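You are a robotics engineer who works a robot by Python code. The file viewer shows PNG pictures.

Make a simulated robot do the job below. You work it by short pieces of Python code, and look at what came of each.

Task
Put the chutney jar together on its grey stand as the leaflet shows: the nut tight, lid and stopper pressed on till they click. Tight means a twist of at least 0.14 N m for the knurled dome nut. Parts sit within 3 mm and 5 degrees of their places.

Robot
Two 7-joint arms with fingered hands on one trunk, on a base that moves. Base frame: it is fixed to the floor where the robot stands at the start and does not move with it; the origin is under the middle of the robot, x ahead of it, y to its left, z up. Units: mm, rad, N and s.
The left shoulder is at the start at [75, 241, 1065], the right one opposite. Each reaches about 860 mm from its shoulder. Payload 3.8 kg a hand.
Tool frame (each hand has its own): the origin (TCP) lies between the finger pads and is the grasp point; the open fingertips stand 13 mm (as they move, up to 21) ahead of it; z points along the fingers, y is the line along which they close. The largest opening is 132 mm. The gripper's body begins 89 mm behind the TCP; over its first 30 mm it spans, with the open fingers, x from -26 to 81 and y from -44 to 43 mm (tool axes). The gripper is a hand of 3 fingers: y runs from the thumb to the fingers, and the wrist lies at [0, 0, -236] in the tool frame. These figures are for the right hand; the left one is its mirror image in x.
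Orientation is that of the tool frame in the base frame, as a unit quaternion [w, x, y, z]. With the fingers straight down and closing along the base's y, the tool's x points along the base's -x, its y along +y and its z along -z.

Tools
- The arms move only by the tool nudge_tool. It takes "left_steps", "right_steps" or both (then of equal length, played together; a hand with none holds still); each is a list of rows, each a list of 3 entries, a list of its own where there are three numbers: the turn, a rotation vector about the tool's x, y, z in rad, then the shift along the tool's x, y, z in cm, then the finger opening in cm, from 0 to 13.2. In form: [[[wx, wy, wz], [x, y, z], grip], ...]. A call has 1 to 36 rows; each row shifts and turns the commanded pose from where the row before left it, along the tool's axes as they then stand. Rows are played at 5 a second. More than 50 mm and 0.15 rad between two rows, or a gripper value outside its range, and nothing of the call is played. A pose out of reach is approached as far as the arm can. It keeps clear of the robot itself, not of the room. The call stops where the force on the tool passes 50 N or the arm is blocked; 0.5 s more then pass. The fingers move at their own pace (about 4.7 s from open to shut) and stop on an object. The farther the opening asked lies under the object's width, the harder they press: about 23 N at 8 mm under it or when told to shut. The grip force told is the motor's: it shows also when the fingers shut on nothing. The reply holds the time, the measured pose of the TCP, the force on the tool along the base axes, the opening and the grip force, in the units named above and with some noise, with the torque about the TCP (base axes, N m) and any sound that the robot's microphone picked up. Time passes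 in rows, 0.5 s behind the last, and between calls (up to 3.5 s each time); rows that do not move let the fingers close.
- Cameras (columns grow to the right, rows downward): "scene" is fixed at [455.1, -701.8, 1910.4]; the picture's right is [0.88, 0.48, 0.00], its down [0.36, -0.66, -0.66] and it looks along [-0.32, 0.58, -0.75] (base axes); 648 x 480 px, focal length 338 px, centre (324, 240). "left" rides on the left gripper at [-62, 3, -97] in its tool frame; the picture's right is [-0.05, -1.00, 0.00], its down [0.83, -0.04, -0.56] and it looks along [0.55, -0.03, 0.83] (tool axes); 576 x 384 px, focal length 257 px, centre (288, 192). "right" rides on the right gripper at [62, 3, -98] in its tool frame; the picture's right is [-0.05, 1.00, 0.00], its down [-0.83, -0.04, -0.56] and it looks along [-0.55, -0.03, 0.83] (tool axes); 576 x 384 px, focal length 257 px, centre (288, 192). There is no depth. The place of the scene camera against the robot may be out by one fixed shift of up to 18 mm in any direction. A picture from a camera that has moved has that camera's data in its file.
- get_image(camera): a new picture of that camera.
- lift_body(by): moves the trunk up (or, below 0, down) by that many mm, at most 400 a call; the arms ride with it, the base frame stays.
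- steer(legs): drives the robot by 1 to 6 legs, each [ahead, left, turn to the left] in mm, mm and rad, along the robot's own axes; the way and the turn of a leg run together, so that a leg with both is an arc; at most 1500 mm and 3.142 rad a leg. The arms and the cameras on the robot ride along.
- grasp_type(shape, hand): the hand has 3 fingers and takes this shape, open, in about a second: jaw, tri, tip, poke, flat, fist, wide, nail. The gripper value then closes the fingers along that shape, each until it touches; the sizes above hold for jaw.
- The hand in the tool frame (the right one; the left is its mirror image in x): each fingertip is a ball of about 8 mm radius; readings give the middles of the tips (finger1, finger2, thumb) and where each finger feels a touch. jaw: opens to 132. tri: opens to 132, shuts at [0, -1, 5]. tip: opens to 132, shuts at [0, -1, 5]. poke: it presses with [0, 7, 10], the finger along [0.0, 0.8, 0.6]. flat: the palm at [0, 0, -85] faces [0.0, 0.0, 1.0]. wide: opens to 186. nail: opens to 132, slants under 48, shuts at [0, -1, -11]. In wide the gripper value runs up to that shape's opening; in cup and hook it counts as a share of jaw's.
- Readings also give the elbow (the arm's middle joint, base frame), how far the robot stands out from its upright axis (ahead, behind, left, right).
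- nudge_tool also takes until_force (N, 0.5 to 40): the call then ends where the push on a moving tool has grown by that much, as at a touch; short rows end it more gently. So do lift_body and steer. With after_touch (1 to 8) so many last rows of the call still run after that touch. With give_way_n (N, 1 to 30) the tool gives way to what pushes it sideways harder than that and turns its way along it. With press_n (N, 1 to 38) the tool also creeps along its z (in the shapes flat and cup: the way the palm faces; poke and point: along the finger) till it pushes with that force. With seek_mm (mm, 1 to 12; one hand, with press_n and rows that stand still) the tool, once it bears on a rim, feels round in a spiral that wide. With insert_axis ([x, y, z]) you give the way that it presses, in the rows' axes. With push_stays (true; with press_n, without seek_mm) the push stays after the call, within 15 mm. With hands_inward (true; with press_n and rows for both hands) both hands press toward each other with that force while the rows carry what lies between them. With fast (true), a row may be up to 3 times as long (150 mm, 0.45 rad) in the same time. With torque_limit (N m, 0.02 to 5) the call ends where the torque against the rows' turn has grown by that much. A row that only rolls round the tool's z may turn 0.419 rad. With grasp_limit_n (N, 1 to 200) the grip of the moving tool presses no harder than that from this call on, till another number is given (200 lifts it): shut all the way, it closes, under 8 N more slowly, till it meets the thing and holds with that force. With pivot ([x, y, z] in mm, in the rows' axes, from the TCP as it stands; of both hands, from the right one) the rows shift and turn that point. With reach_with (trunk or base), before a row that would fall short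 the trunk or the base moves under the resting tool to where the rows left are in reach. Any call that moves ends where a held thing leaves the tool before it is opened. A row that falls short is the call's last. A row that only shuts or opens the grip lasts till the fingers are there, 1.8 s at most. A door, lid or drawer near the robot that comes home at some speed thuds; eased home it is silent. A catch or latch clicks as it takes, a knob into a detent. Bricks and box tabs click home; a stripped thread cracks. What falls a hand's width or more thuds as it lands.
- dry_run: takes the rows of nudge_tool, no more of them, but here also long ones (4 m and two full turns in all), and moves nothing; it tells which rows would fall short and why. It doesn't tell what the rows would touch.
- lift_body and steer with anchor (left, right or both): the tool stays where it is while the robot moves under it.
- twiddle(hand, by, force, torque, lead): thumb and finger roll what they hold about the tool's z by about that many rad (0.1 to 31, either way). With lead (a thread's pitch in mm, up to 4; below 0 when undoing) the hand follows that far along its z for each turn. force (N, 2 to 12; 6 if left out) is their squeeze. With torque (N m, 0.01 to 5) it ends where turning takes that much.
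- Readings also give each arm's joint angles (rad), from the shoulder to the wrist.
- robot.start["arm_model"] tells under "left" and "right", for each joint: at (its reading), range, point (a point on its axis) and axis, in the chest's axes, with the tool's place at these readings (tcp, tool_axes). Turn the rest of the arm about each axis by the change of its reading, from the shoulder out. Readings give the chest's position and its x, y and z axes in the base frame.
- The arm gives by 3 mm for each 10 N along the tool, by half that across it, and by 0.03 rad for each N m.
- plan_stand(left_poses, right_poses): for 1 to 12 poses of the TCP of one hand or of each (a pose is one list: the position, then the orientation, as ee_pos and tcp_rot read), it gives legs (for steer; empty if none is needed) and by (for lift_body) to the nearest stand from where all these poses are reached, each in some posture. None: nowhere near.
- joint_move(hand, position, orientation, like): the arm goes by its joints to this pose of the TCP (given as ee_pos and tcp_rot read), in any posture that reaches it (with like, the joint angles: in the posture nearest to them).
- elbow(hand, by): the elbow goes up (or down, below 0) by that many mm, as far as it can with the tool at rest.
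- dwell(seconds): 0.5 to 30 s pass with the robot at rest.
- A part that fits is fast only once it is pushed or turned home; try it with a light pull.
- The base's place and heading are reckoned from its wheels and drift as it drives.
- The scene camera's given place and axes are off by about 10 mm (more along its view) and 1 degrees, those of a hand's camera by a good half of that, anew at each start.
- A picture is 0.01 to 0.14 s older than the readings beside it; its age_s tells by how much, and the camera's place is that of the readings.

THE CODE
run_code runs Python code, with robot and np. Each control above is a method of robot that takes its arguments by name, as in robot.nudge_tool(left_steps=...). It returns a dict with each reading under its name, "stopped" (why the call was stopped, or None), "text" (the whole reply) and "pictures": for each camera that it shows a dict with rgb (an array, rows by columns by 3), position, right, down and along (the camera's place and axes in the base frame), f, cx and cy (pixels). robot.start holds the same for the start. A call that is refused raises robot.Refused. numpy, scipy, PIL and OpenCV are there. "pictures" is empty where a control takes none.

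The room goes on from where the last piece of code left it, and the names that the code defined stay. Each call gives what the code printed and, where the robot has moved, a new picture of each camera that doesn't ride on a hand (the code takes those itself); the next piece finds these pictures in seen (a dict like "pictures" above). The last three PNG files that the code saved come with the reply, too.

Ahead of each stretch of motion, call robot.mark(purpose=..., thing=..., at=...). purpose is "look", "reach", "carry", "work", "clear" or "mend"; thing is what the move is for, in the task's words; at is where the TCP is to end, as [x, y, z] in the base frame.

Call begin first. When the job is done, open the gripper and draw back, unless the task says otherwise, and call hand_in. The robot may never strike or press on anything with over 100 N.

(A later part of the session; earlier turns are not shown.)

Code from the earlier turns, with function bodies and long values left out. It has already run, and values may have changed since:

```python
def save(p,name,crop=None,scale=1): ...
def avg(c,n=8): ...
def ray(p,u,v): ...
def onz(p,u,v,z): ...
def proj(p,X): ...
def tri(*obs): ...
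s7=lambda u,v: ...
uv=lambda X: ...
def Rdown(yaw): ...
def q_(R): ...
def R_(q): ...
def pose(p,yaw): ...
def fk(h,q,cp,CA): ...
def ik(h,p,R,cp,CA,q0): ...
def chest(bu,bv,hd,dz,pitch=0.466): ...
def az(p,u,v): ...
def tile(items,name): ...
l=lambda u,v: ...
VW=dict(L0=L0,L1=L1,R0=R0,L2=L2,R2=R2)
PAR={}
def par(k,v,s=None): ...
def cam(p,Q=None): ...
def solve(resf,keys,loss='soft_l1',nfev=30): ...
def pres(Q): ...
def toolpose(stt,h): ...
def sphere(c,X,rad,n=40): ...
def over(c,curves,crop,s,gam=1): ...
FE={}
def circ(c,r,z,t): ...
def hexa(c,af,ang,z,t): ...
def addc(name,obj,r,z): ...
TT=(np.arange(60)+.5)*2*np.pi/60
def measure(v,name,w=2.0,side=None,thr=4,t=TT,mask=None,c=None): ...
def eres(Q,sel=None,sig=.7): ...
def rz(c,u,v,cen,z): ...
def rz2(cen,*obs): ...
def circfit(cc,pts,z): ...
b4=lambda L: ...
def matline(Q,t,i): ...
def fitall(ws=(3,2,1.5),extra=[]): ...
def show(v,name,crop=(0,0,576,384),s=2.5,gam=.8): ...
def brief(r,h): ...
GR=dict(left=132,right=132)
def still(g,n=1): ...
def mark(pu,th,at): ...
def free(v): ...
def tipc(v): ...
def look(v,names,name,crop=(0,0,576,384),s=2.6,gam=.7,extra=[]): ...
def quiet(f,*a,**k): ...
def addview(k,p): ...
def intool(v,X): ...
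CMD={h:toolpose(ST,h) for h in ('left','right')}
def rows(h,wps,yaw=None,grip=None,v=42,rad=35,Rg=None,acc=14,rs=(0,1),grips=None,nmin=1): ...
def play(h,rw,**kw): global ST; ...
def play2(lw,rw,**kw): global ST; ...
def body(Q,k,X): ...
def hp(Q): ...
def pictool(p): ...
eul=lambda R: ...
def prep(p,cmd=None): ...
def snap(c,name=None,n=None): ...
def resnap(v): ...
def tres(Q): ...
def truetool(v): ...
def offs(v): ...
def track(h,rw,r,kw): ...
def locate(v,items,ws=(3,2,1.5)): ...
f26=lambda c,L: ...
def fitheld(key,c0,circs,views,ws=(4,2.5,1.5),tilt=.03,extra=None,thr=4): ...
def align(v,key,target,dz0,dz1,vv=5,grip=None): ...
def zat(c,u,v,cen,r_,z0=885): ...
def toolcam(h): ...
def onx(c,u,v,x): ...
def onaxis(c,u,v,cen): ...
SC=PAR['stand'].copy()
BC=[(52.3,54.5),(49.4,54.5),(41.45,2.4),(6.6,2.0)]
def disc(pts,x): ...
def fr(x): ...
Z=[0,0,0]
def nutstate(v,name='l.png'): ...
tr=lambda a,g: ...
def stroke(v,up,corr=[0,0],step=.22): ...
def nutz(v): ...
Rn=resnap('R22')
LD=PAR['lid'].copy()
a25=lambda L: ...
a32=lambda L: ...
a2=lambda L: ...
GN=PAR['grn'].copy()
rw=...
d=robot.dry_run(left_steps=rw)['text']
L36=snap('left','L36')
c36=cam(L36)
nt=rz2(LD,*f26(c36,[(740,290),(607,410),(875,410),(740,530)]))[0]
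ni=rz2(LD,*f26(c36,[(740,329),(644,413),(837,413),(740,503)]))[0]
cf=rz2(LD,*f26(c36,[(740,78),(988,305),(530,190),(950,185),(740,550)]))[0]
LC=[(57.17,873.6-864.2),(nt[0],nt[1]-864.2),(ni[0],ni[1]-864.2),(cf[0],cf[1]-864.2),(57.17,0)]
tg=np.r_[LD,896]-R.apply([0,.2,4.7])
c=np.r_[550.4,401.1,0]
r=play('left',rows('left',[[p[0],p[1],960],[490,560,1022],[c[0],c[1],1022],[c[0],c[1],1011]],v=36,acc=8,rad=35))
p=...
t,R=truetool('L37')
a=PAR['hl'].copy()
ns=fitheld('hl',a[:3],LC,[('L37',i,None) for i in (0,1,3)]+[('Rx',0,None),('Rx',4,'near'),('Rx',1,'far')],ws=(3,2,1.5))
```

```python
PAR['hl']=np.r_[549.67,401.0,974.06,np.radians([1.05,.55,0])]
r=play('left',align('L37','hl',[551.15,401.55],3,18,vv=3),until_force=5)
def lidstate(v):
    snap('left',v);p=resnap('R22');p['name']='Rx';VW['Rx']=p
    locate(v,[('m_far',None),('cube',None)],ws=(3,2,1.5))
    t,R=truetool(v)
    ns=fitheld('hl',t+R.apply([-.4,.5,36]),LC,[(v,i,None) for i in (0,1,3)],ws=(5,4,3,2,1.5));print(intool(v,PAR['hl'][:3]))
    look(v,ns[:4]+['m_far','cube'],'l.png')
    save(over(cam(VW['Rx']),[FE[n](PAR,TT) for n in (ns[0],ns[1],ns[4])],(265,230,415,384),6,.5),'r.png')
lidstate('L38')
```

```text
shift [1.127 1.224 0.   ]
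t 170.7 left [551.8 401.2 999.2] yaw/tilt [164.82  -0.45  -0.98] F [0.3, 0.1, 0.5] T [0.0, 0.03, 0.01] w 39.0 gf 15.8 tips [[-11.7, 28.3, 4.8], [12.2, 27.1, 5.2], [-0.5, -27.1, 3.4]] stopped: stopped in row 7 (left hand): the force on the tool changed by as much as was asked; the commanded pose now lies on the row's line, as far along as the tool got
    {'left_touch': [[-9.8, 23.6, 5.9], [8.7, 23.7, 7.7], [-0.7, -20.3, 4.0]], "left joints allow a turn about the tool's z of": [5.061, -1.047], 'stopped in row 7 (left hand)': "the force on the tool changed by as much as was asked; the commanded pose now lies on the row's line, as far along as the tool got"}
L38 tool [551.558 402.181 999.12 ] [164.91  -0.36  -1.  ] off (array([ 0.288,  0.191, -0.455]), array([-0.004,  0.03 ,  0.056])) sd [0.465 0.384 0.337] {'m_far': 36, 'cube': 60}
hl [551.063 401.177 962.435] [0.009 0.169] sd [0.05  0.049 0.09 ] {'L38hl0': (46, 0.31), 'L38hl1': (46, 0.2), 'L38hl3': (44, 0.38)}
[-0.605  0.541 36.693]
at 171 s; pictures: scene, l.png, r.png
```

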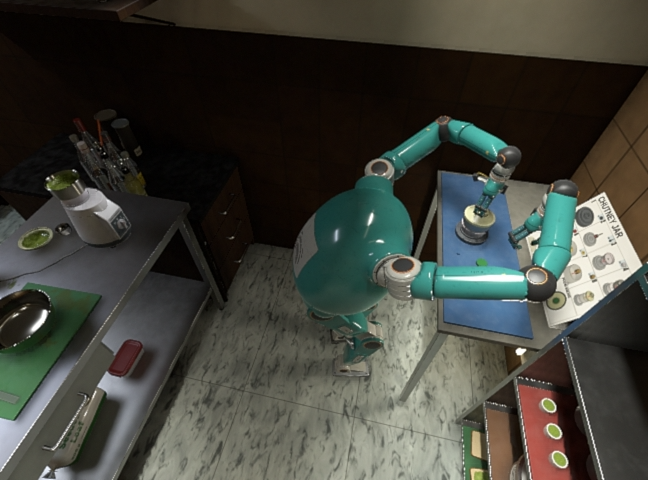

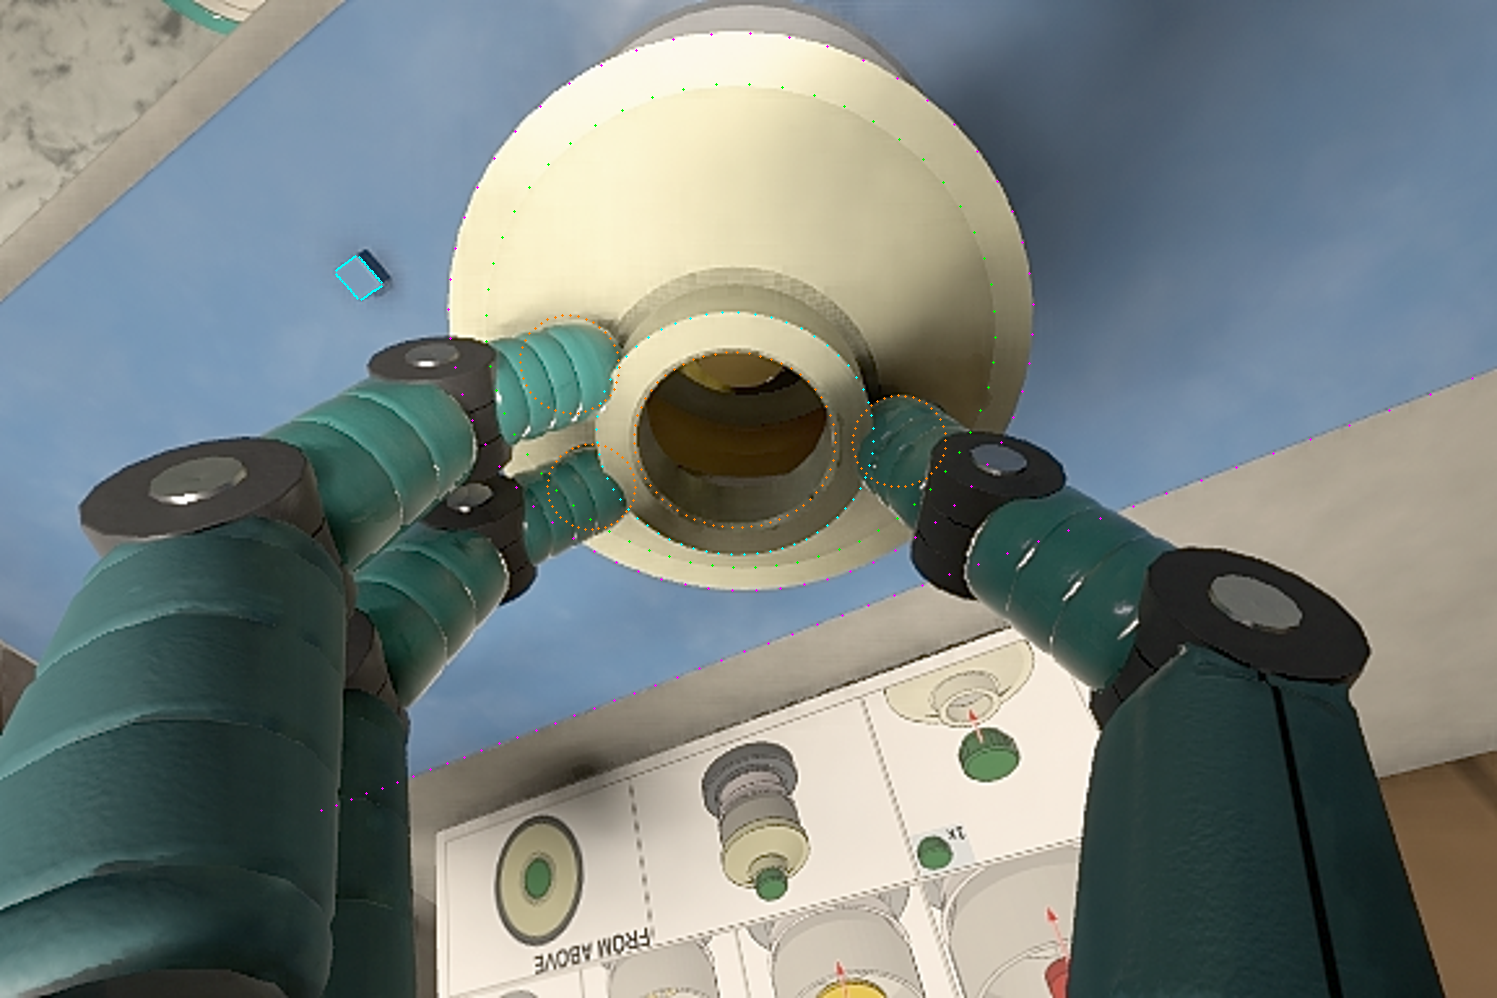

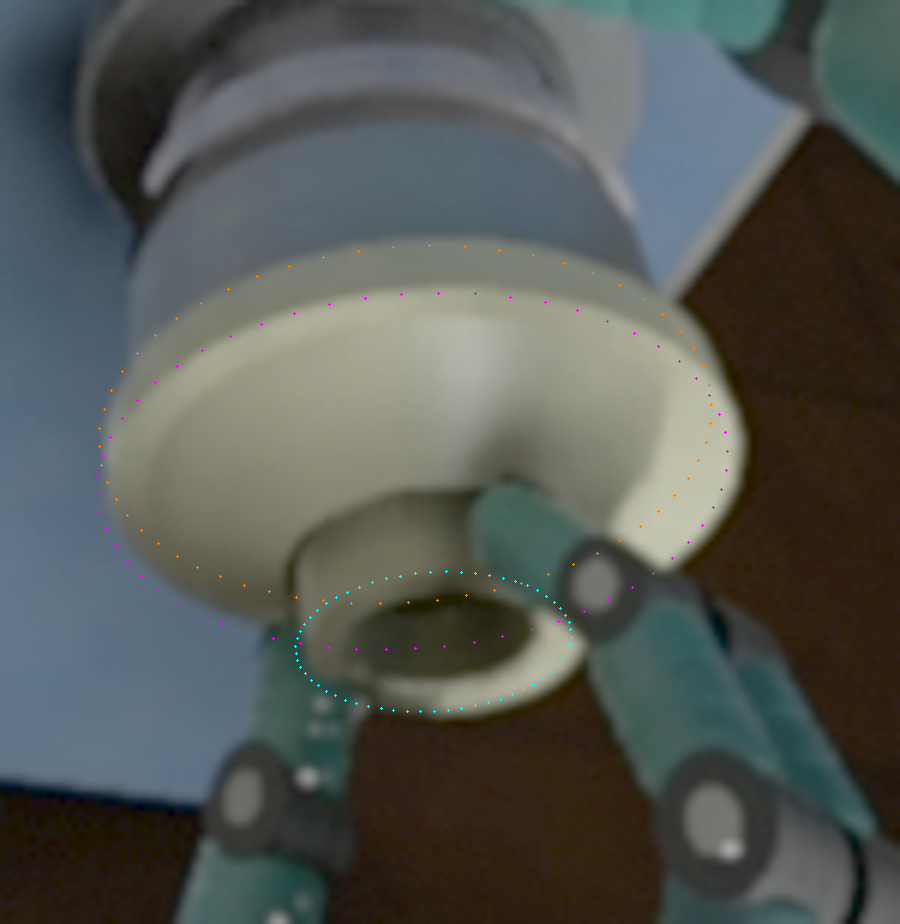

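```python
mark('work','lid',[*SC,995])
r=play('left',still(30,7),press_n=22)
print([l for l in r['text'].split('\n') if 'sound' in l or 'click' in l or 'heard' in l])
lidstate('L39')
```

```text
t 172.2 left [551.8 402.2 996.9] yaw/tilt [164.82  -0.89  -1.16] F [-1.0, 2.9, 20.2] T [-0.18, 0.09, -0.06] w 40.1 gf 16.3 tips [[-12.5, 26.9, 3.7], [12.7, 27.4, 5.1], [-0.3, -27.8, 4.6]] stopped: None
    {'left_mean force': [-0.55, 1.99, 17.14], 'left_touch': [[-7.8, 24.1, 9.4], [8.6, 24.0, 10.3], [-0.7, -22.1, 4.0]], 'right_mean force': [-0.19, 0.16, 0.08], "left joints allow a turn about the tool's z of": [5.061, -1.047], 'heard': 'snap'}
['heard: snap']
L39 tool [551.656 401.405 997.118] [164.91  -0.75  -1.31] off (array([ 0.75 , -0.741,  0.083]), array([-0.131, -0.012,  0.091])) sd [0.484 0.404 0.342] {'m_far': 37, 'cube': 58}
hl [551.302 401.298 961.515] [0.306 0.167] sd [0.05  0.049 0.089] {'L39hl0': (49, 0.39), 'L39hl1': (44, 0.16), 'L39hl3': (42, 0.49)}
[-0.977 -0.467 35.588]
at 172 s; pictures: scene, l.png, r.png
```

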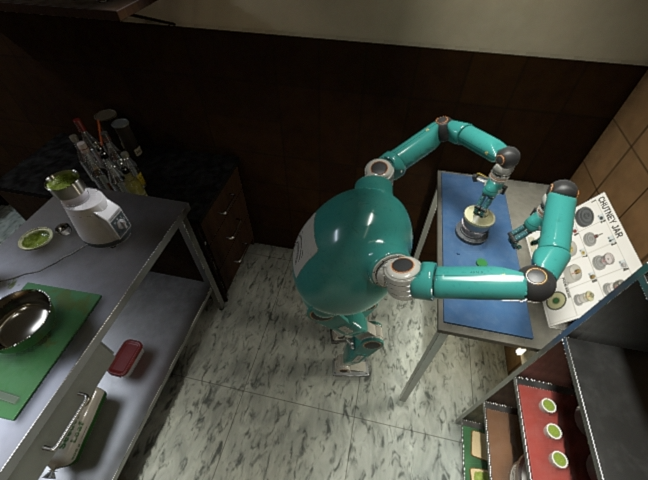

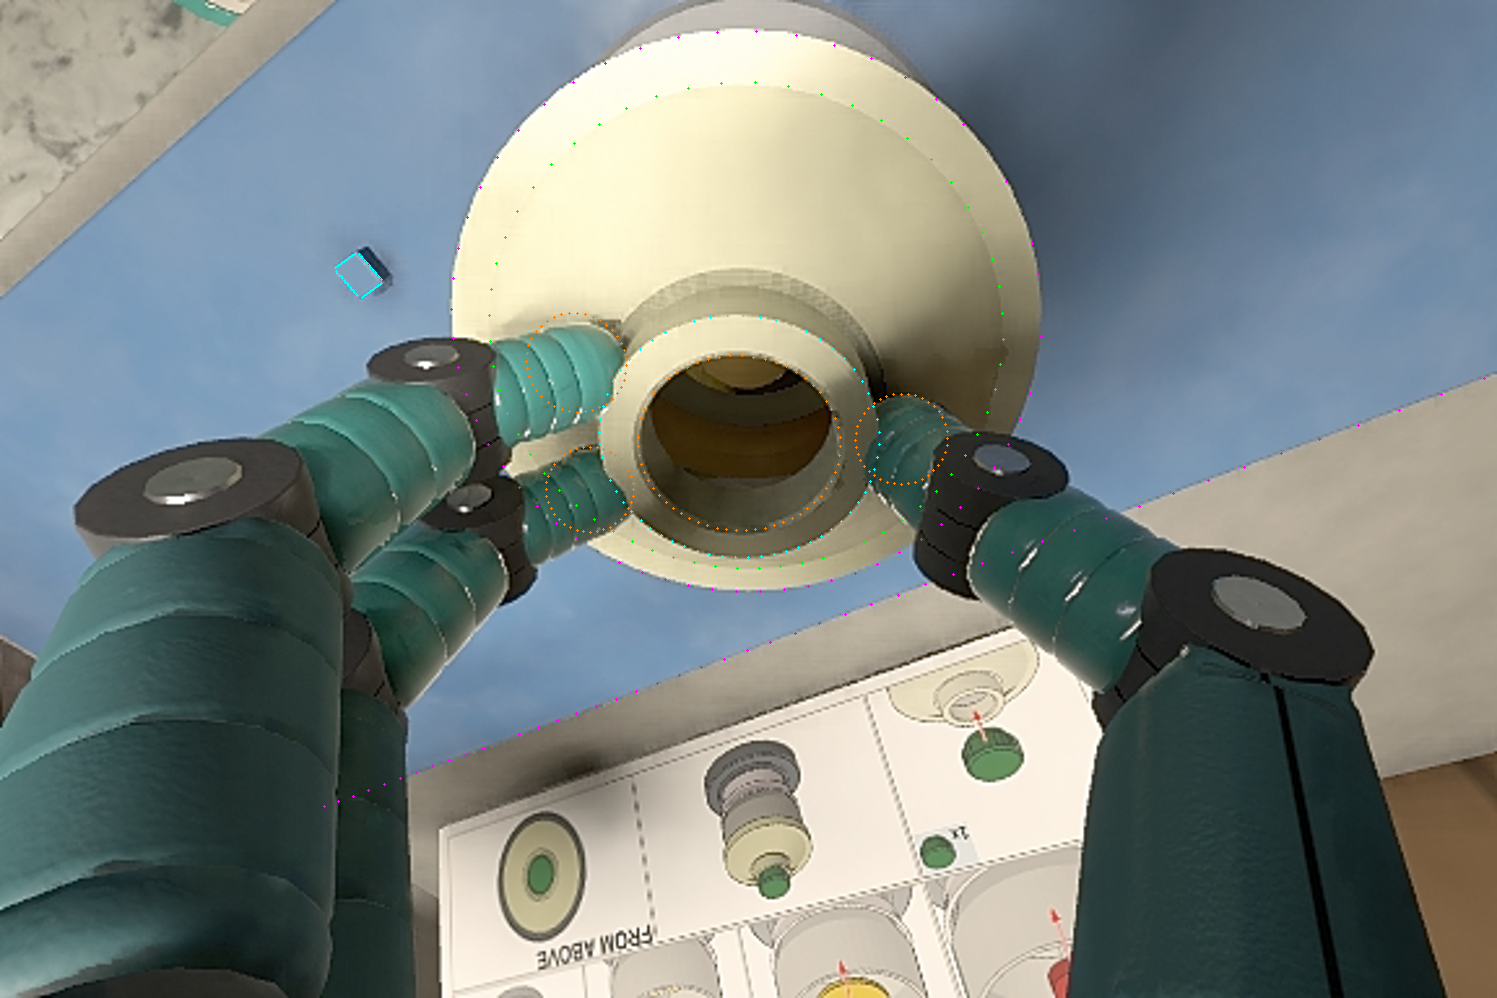

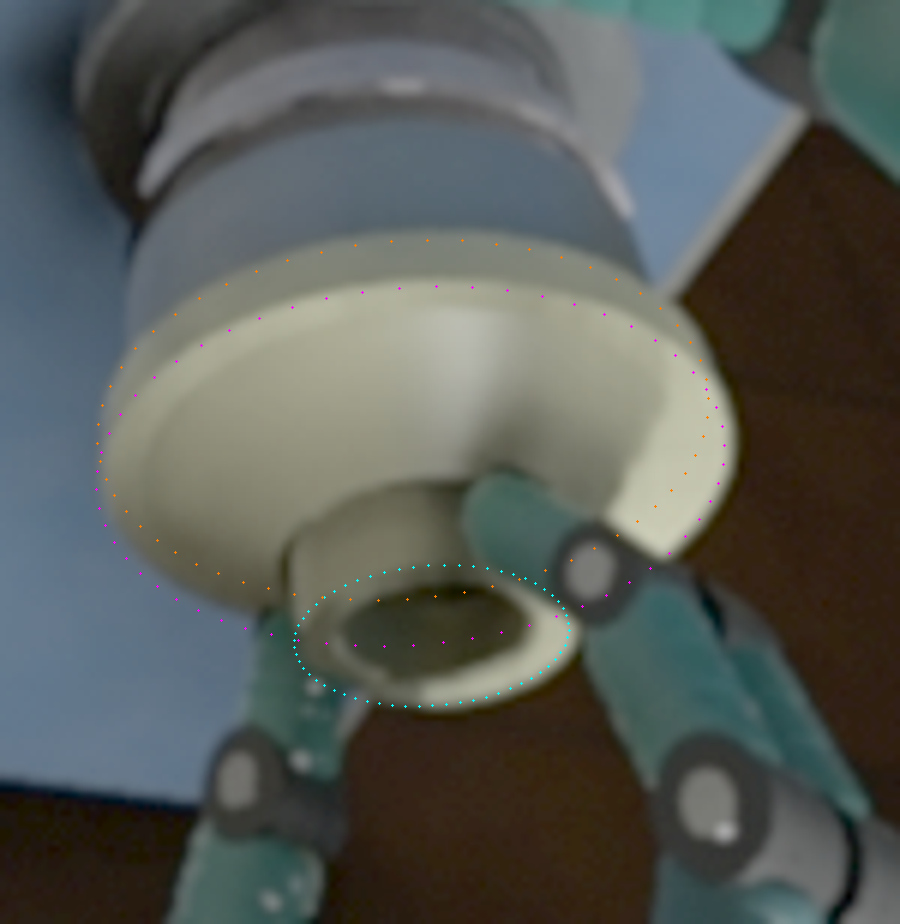

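```python
r=robot.get_image(camera='left'); print(r['text'][:900])
```

```text
taken
at 172 s; pictures: none, as the robot has not moved
```

```python
ST=robot.dwell(seconds=.5); brief(ST,'left'); print(ST['left_mean force'])
```

```text
t 172.8 left [551.8 402.1 996.9] yaw/tilt [164.82  -0.89  -1.16] F [-0.2, 3.1, 20.3] T [-0.22, 0.11, -0.04] w 40.1 gf 16.1 tips [[-12.5, 26.9, 3.7], [12.7, 27.4, 5.1], [-0.3, -27.8, 4.6]] stopped: None
    {'left_mean force': [-0.42, 2.77, 20.39], 'left_touch': [[-8.2, 24.2, 9.7], [7.8, 24.2, 10.5], [-1.0, -21.7, 4.7]], 'right_mean force': [0.17, 0.16, -0.01]}
[-0.42, 2.77, 20.39]
at 173 s; pictures: scene
```

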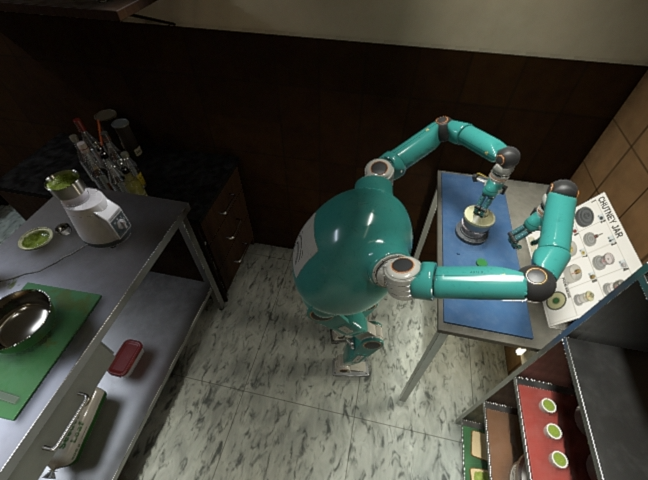

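```python
mark('work','lid',[551.7,402,998.5])
p,R=CMD['left']; up=R.inv().apply([0,0,1.])
rw=[[Z,(up*.25).tolist(),3.0]]*3+still(30,2)
r=play('left',rw); print(r['left_mean force'])
lidstate('L40')
```

```text
t 173.8 left [551.9 402.5 997.4] yaw/tilt [164.93  -0.68  -1.01] F [-0.3, 0.3, 6.1] T [-0.04, 0.01, 0.01] w 39.7 gf 16.0 tips [[-12.0, 27.0, 4.6], [12.8, 26.7, 5.1], [-0.3, -27.8, 4.6]] stopped: None
    {'left_mean force': [-0.37, 0.72, 5.97], 'left_touch': [[-9.7, 22.9, 5.7], [8.0, 23.5, 9.0], [-1.7, -21.9, 4.4]], 'right_mean force': [0.0, -0.29, 0.02], "left joints allow a turn about the tool's z of": [5.061, -1.047]}
[-0.37, 0.72, 5.97]
L40 tool [551.897 401.871 997.378] [164.9   -0.57  -1.1 ] off (array([ 0.193, -0.554, -0.238]), array([-0.051,  0.057,  0.004])) sd [0.478 0.387 0.334] {'m_far': 36, 'cube': 60}
hl [551.461 401.319 961.184] [0.102 0.105] sd [0.049 0.048 0.088] {'L40hl0': (50, 0.42), 'L40hl1': (46, 0.2), 'L40hl3': (46, 0.43)}
[-0.804  0.071 36.192]
at 174 s; pictures: scene, l.png, r.png
```

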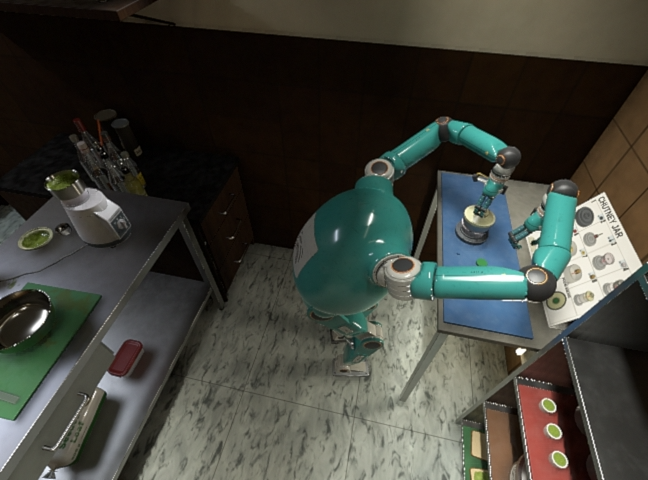

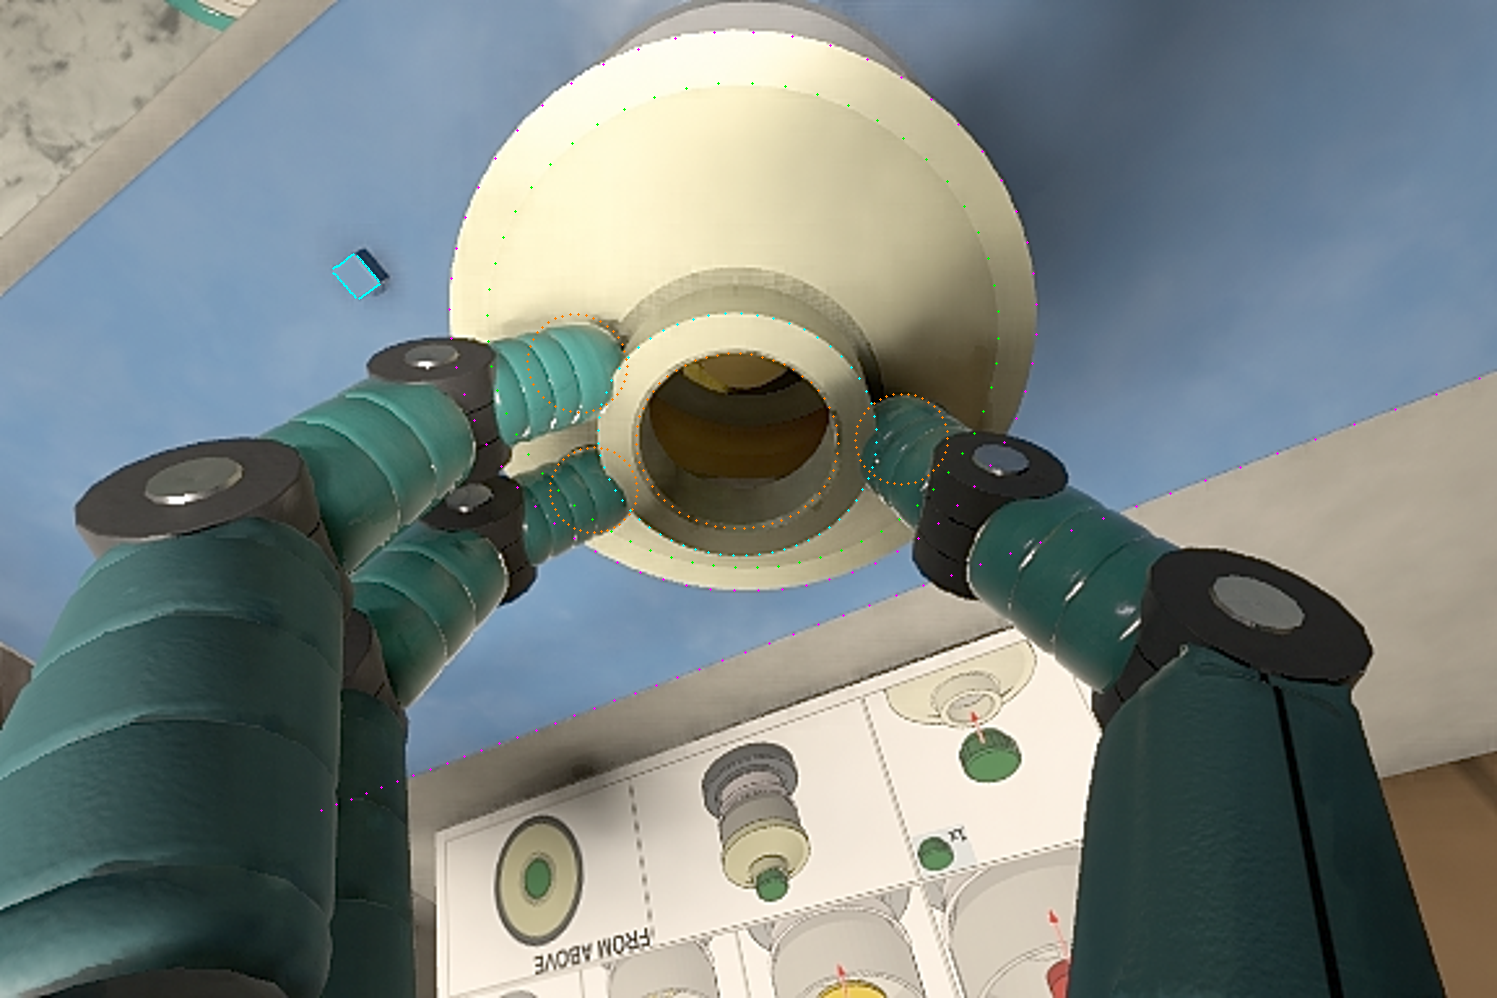

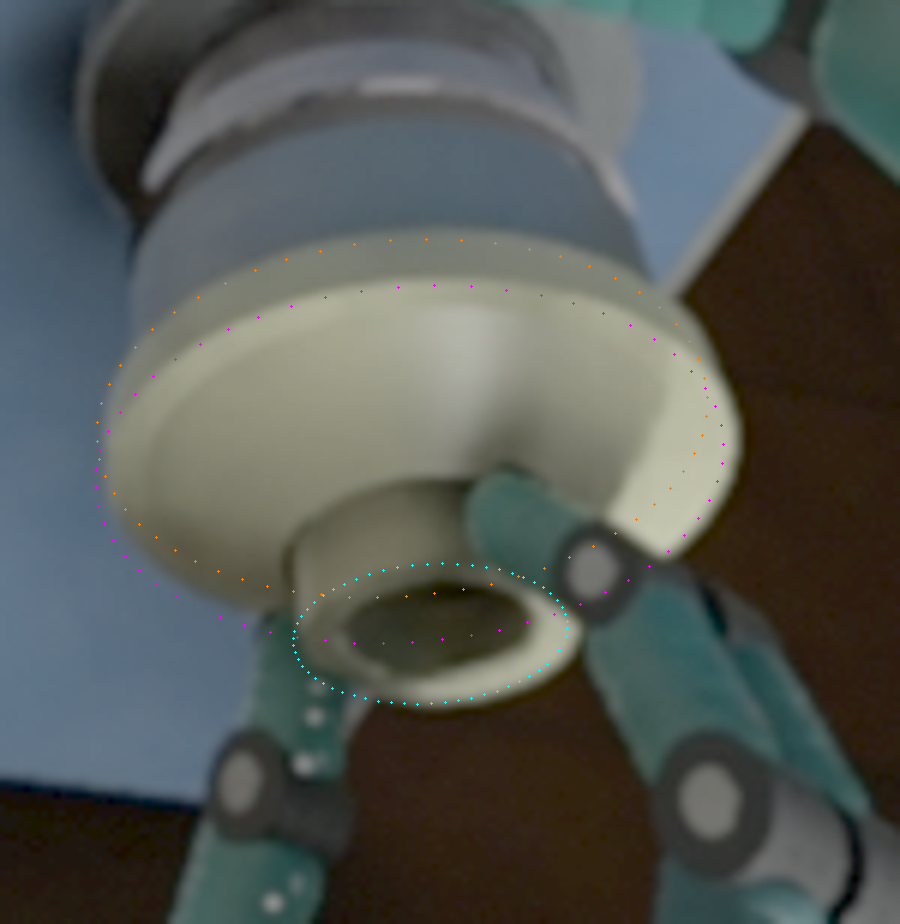

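```python
rw=[[Z,(up*.26).tolist(),3.0]]*2+still(30,3)
r=play('left',rw); print(r['left_mean force'])
lidstate('L41')
```

```text
t 174.9 left [550.1 401.5 998. ] yaw/tilt [164.71  -0.35  -0.86] F [0.1, 0.3, -2.5] T [-0.02, 0.02, 0.01] w 39.5 gf 15.9 tips [[-11.7, 28.7, 5.0], [12.8, 26.7, 5.1], [-0.3, -26.5, 4.1]] stopped: None
    {'left_mean force': [0.0, -0.19, -1.84], 'left_touch': [[-11.0, 21.4, 4.5], [8.7, 21.4, 6.6], [-0.4, -20.5, 4.0]], 'right_mean force': [-0.2, 0.1, 0.26], "left joints allow a turn about the tool's z of": [5.061, -1.047]}
[0.0, -0.19, -1.84]
L41 tool [551.682 401.784 997.87 ] [164.84  -0.43  -0.9 ] off (array([ 1.339, -0.32 , -0.41 ]), array([-0.013, -0.009,  0.042])) sd [0.466 0.409 0.359] {'m_far': 35, 'cube': 60}
hl [550.983 400.674 961.111] [-0.021  0.383] sd [0.052 0.053 0.094] {'L41hl0': (45, 0.39), 'L41hl1': (48, 0.18), 'L41hl3': (40, 0.42)}
[-0.802  0.771 36.765]
at 175 s; pictures: scene, l.png, r.png
```

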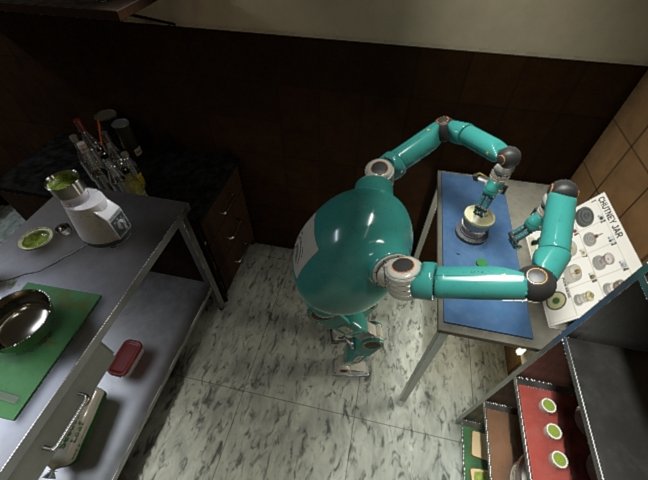

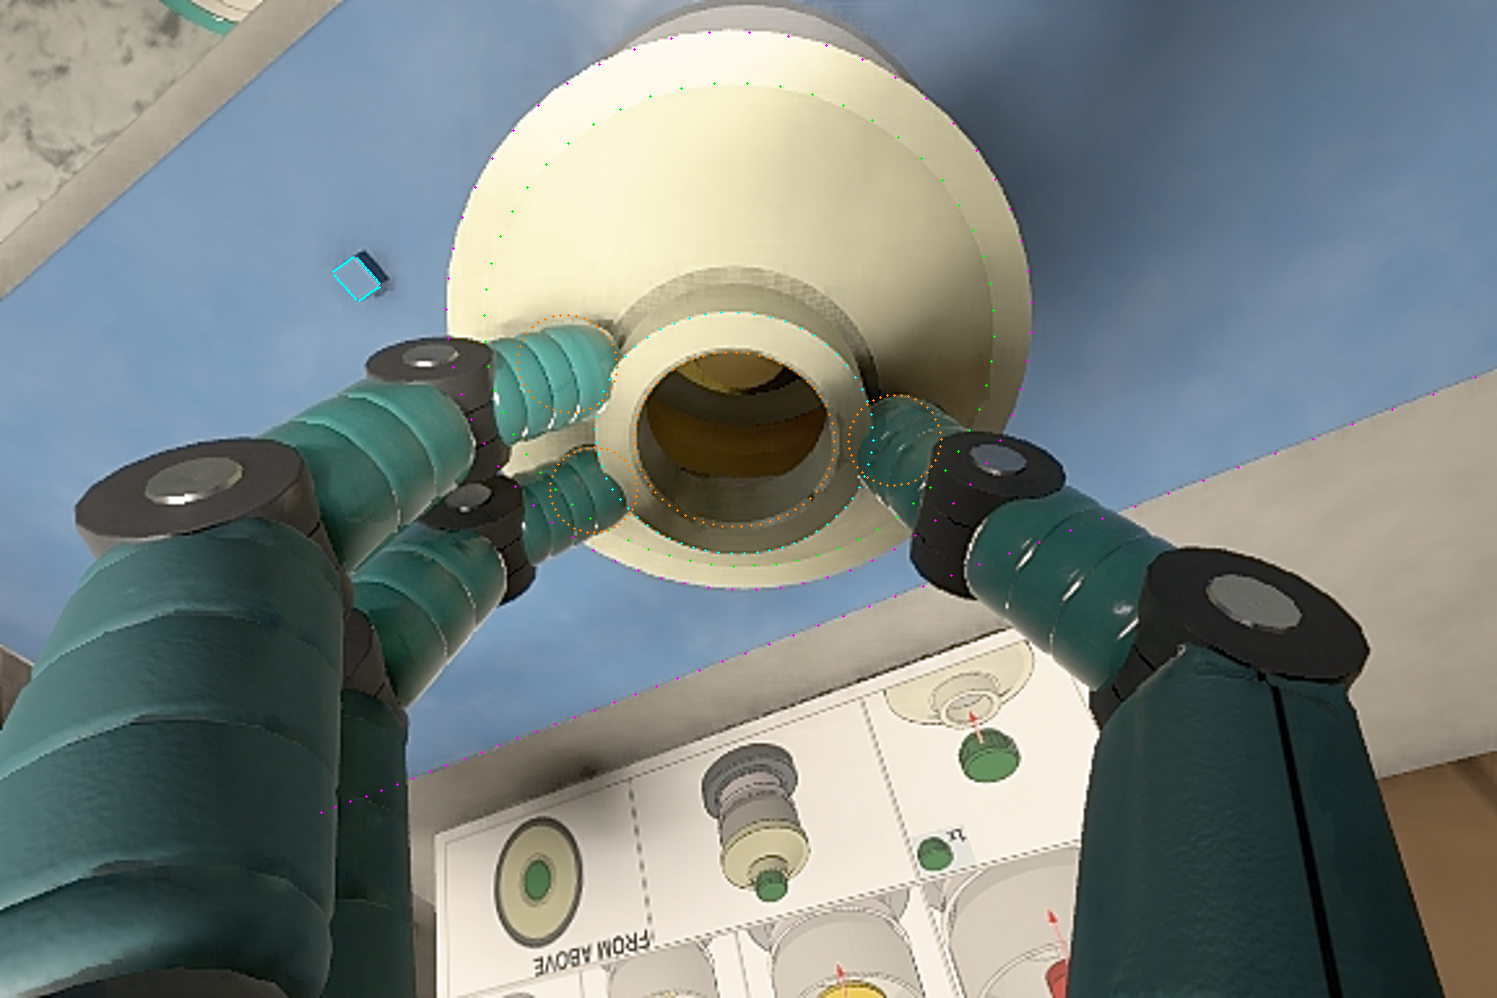

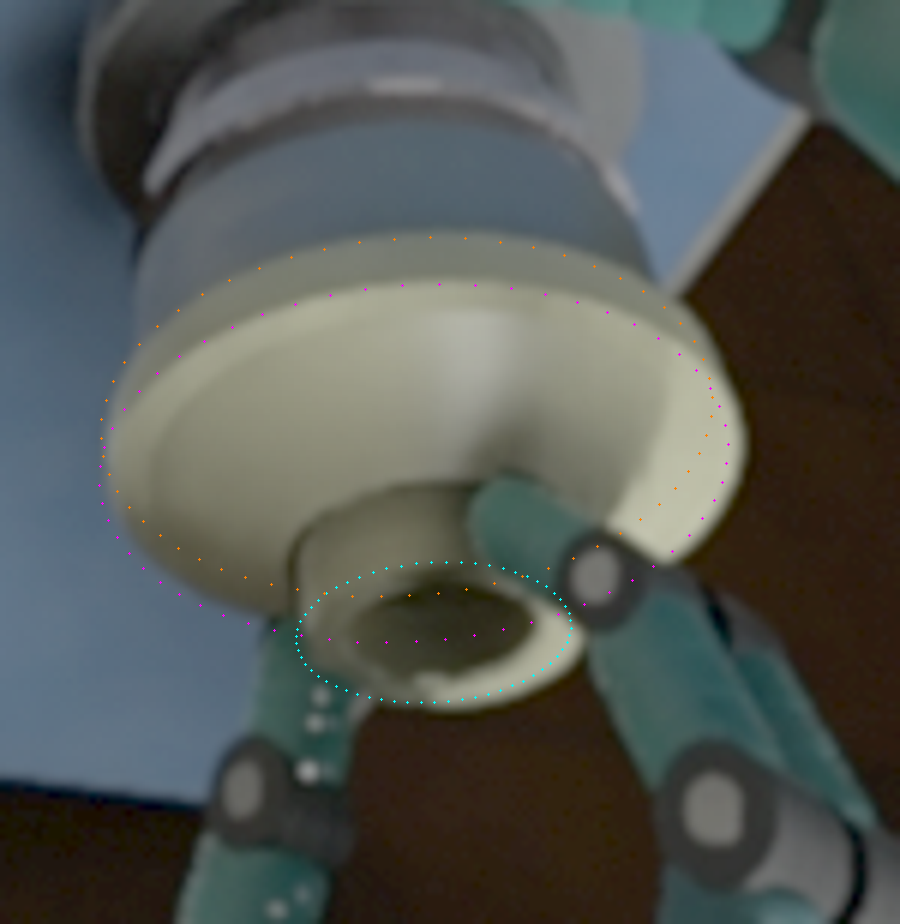

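```python
mark('clear','lid',[525,585,1040])
t,R=truetool('L41'); CMD['left']=(t+[0,0,1.],R)
pre=[[Z,(-up*.15).tolist(),3.0],[Z,Z,5.8]]
c0=CMD['left']; CMD['left']=(c0[0]-[0,0,1.5],c0[1])
rw=rows('left',[[551.6,402,1040],[525,585,1040]],yaw=120,grip=58,rs=(.15,1),acc=10)
CMD['left']=c0
d=robot.dry_run(left_steps=pre+rw); print(d['text'][:300])
r=play('left',pre+rw); print(uv(r['left_elbow']))
snap('left','L42'); p=resnap('R22');p['name']='Rx';VW['Rx']=p
ns=['hl0','hl1','hl2','hl3']
look('L42',ns+['m_far','cube','st_bot','st_rim','g_rim'],'l.png')
look('Rx',ns+['m_far','cube','st_bot','g_rim'],'r.png')
```

```text
every row is in reach
left fingertips at the last pose, as now bent (base frame): [[495.0, 581.0, 1035.0], [508.0, 561.0, 1035.0], [548.0, 599.0, 1036.0]]
t 178.8 left [ 527.   585.5 1039.5] yaw/tilt [120.1    0.13  -0.45] F [0.2, 0.7, -0.1] T [0.01, -0.01, 0.01] w 57.2 gf 0.0 tips [[-11.9, 37.2, 5.0], [12.0, 36.6, 4.6], [0.5, -37.8, 3.7]] stopped: None
    {"left joints allow a turn about the tool's z of": [3.665, -2.443]}
[ 393.  501. 1182.]
at 179 s; pictures: scene, l.png, r.png
```

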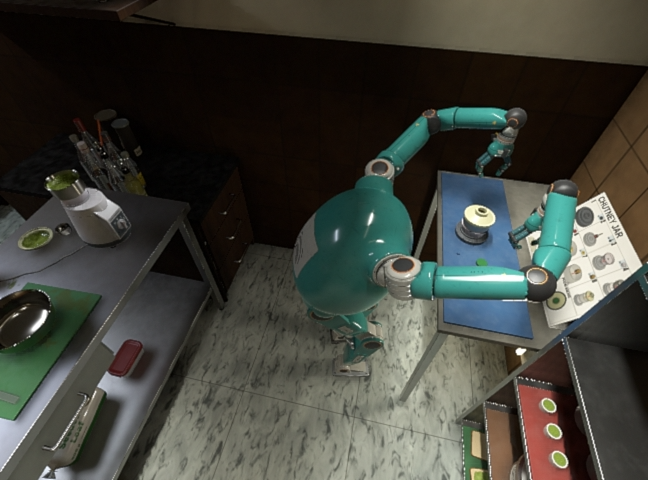

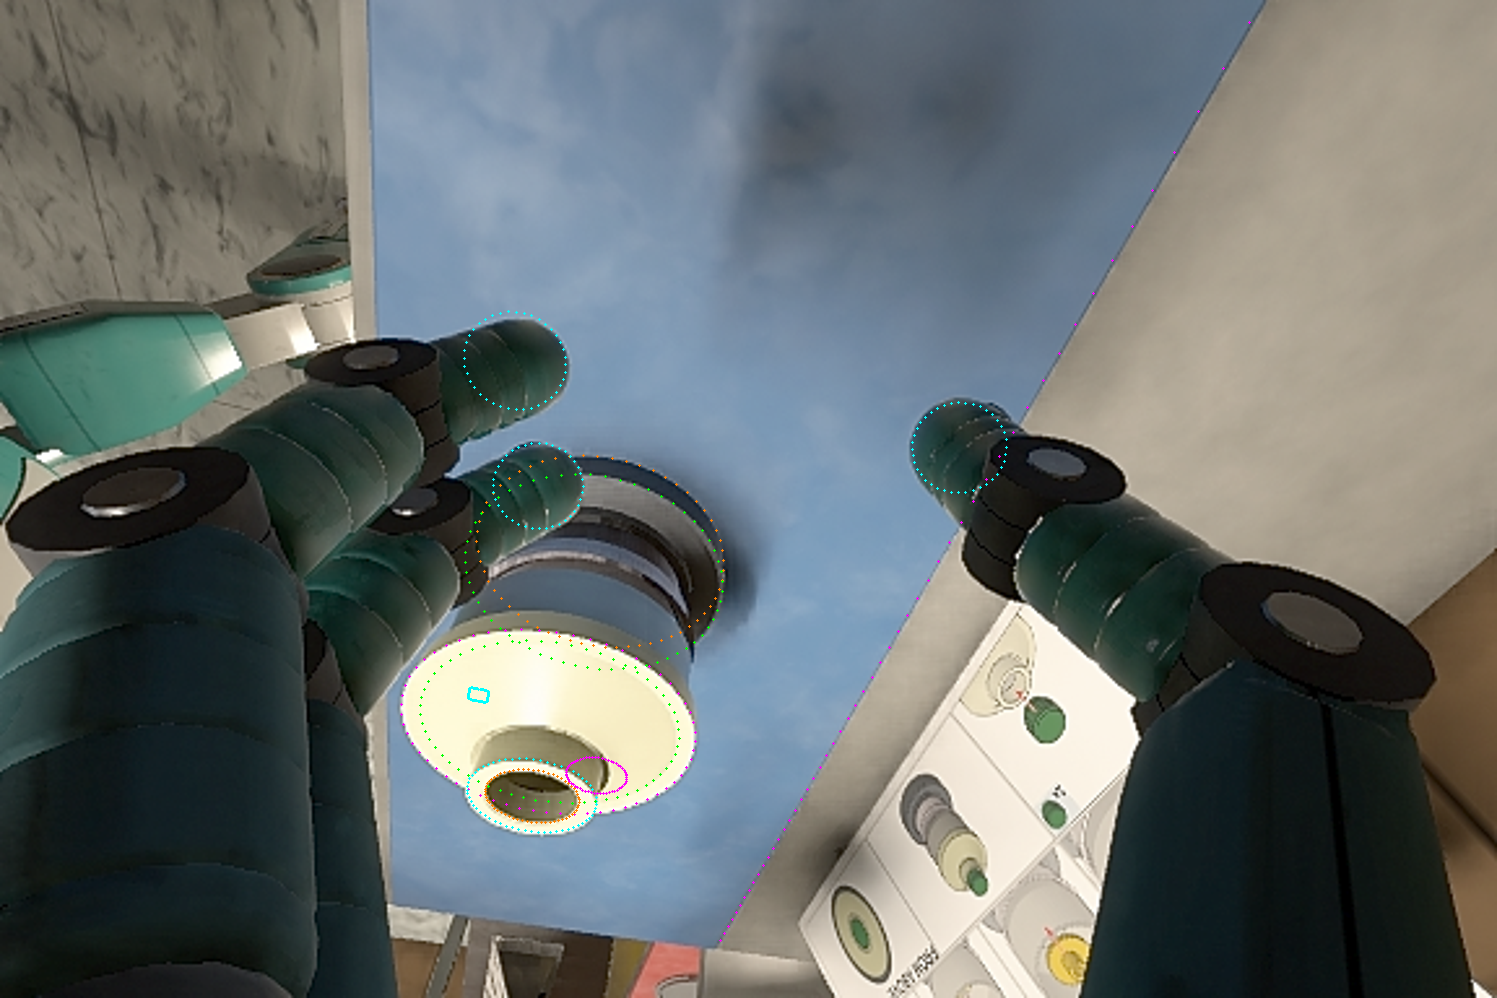

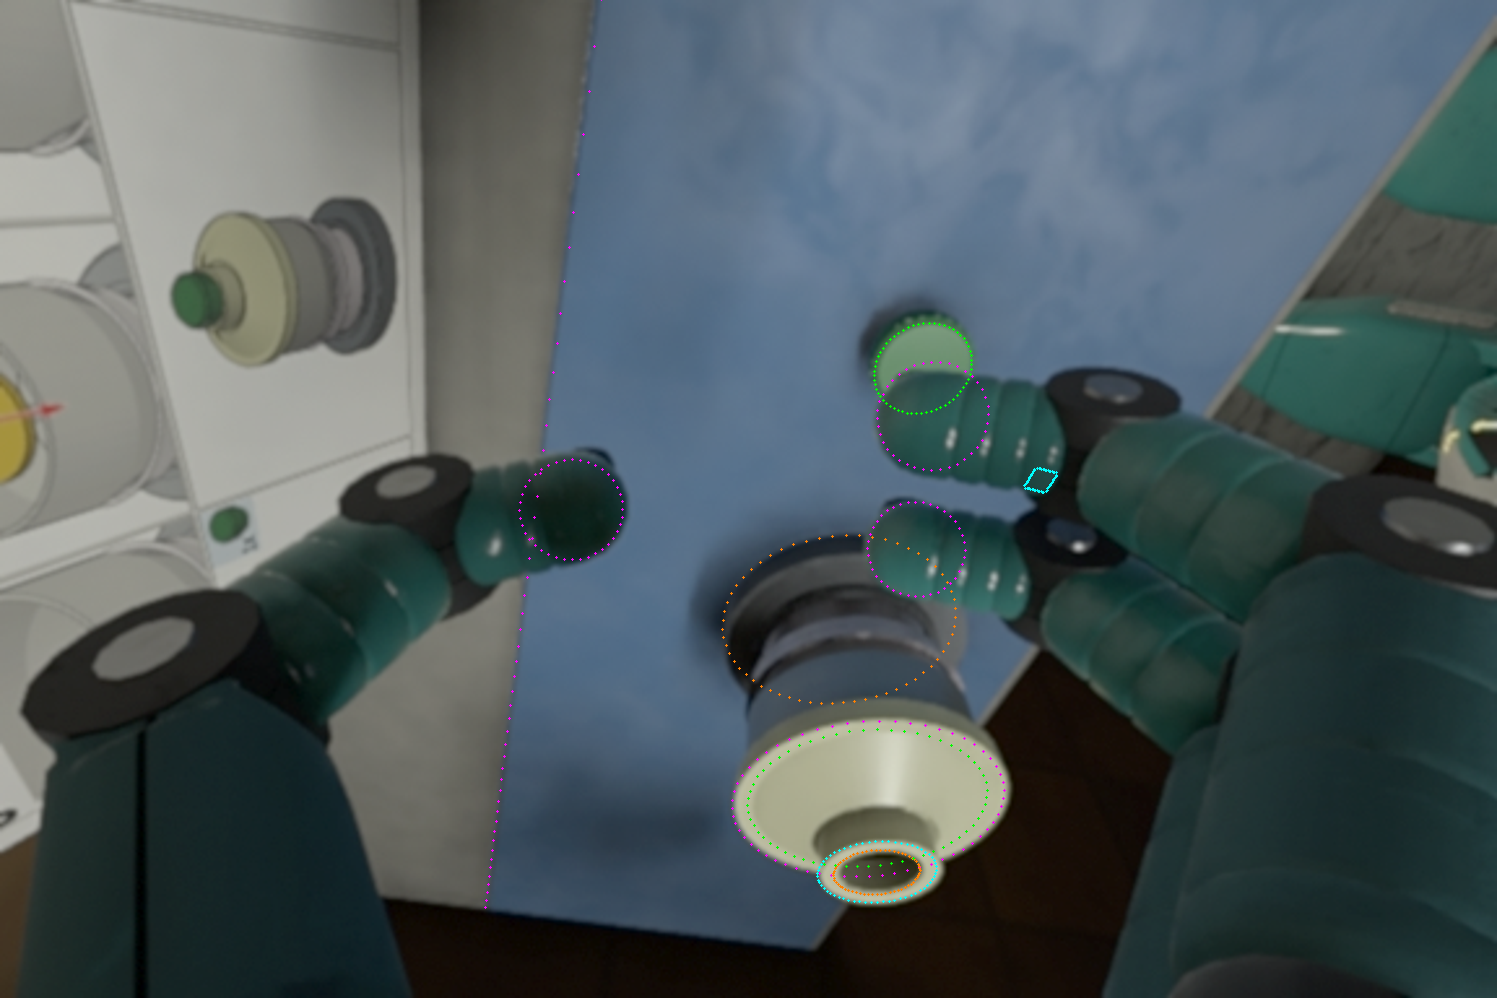

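```python
mark('reach','stopper',[GN[0],GN[1],884])
rw=rows('right',[[GN[0]+3,GN[1],965],[GN[0],GN[1],912]],yaw=77,grip=54,rs=(0,.9),acc=6,v=22,nmin=13)
d=robot.dry_run(right_steps=rw); print(d['text'][:300],len(rw))
ST=robot.grasp_type(shape='tip',hand='right'); GR['right']=132
r=play('right',rw,grasp_limit_n=20); print(uv(r['right_elbow']))
snap('right','R23')
locate('R23',[('m_far',None),('cube',None),('st_bot','near'),('g_rim','far')])
look('R23',['m_far','cube','st_bot','g_rim'],'r.png')
```

```text
every row is in reach
right fingertips at the last pose, as now bent (base frame): [[591.0, 249.0, 923.0], [598.0, 272.0, 923.0], [648.0, 248.0, 923.0]] 13
t 182.5 right [621.2 254.1 911. ] yaw/tilt [76.6   0.16  0.02] F [0.2, -0.1, 0.3] T [0.03, 0.0, 0.0] w 53.0 gf 0.1 tips [[12.7, 34.9, 6.3], [-11.5, 34.0, 4.9], [-0.5, -36.0, 3.9]] stopped: None
    {"right joints allow a turn about the tool's z of": [4.014, -2.094]}
[ 676. -223. 1146.]
R23 tool [620.178 254.504 911.15 ] [76.85  0.06  0.04] off (array([-0.407,  0.442, -0.388]), array([ 0.051, -0.077,  0.122])) sd [0.244 0.174 0.145] {'m_far': 27, 'cube': 52, 'st_bot': 9, 'g_rim': 30}
at 183 s; pictures: scene, r.png
```

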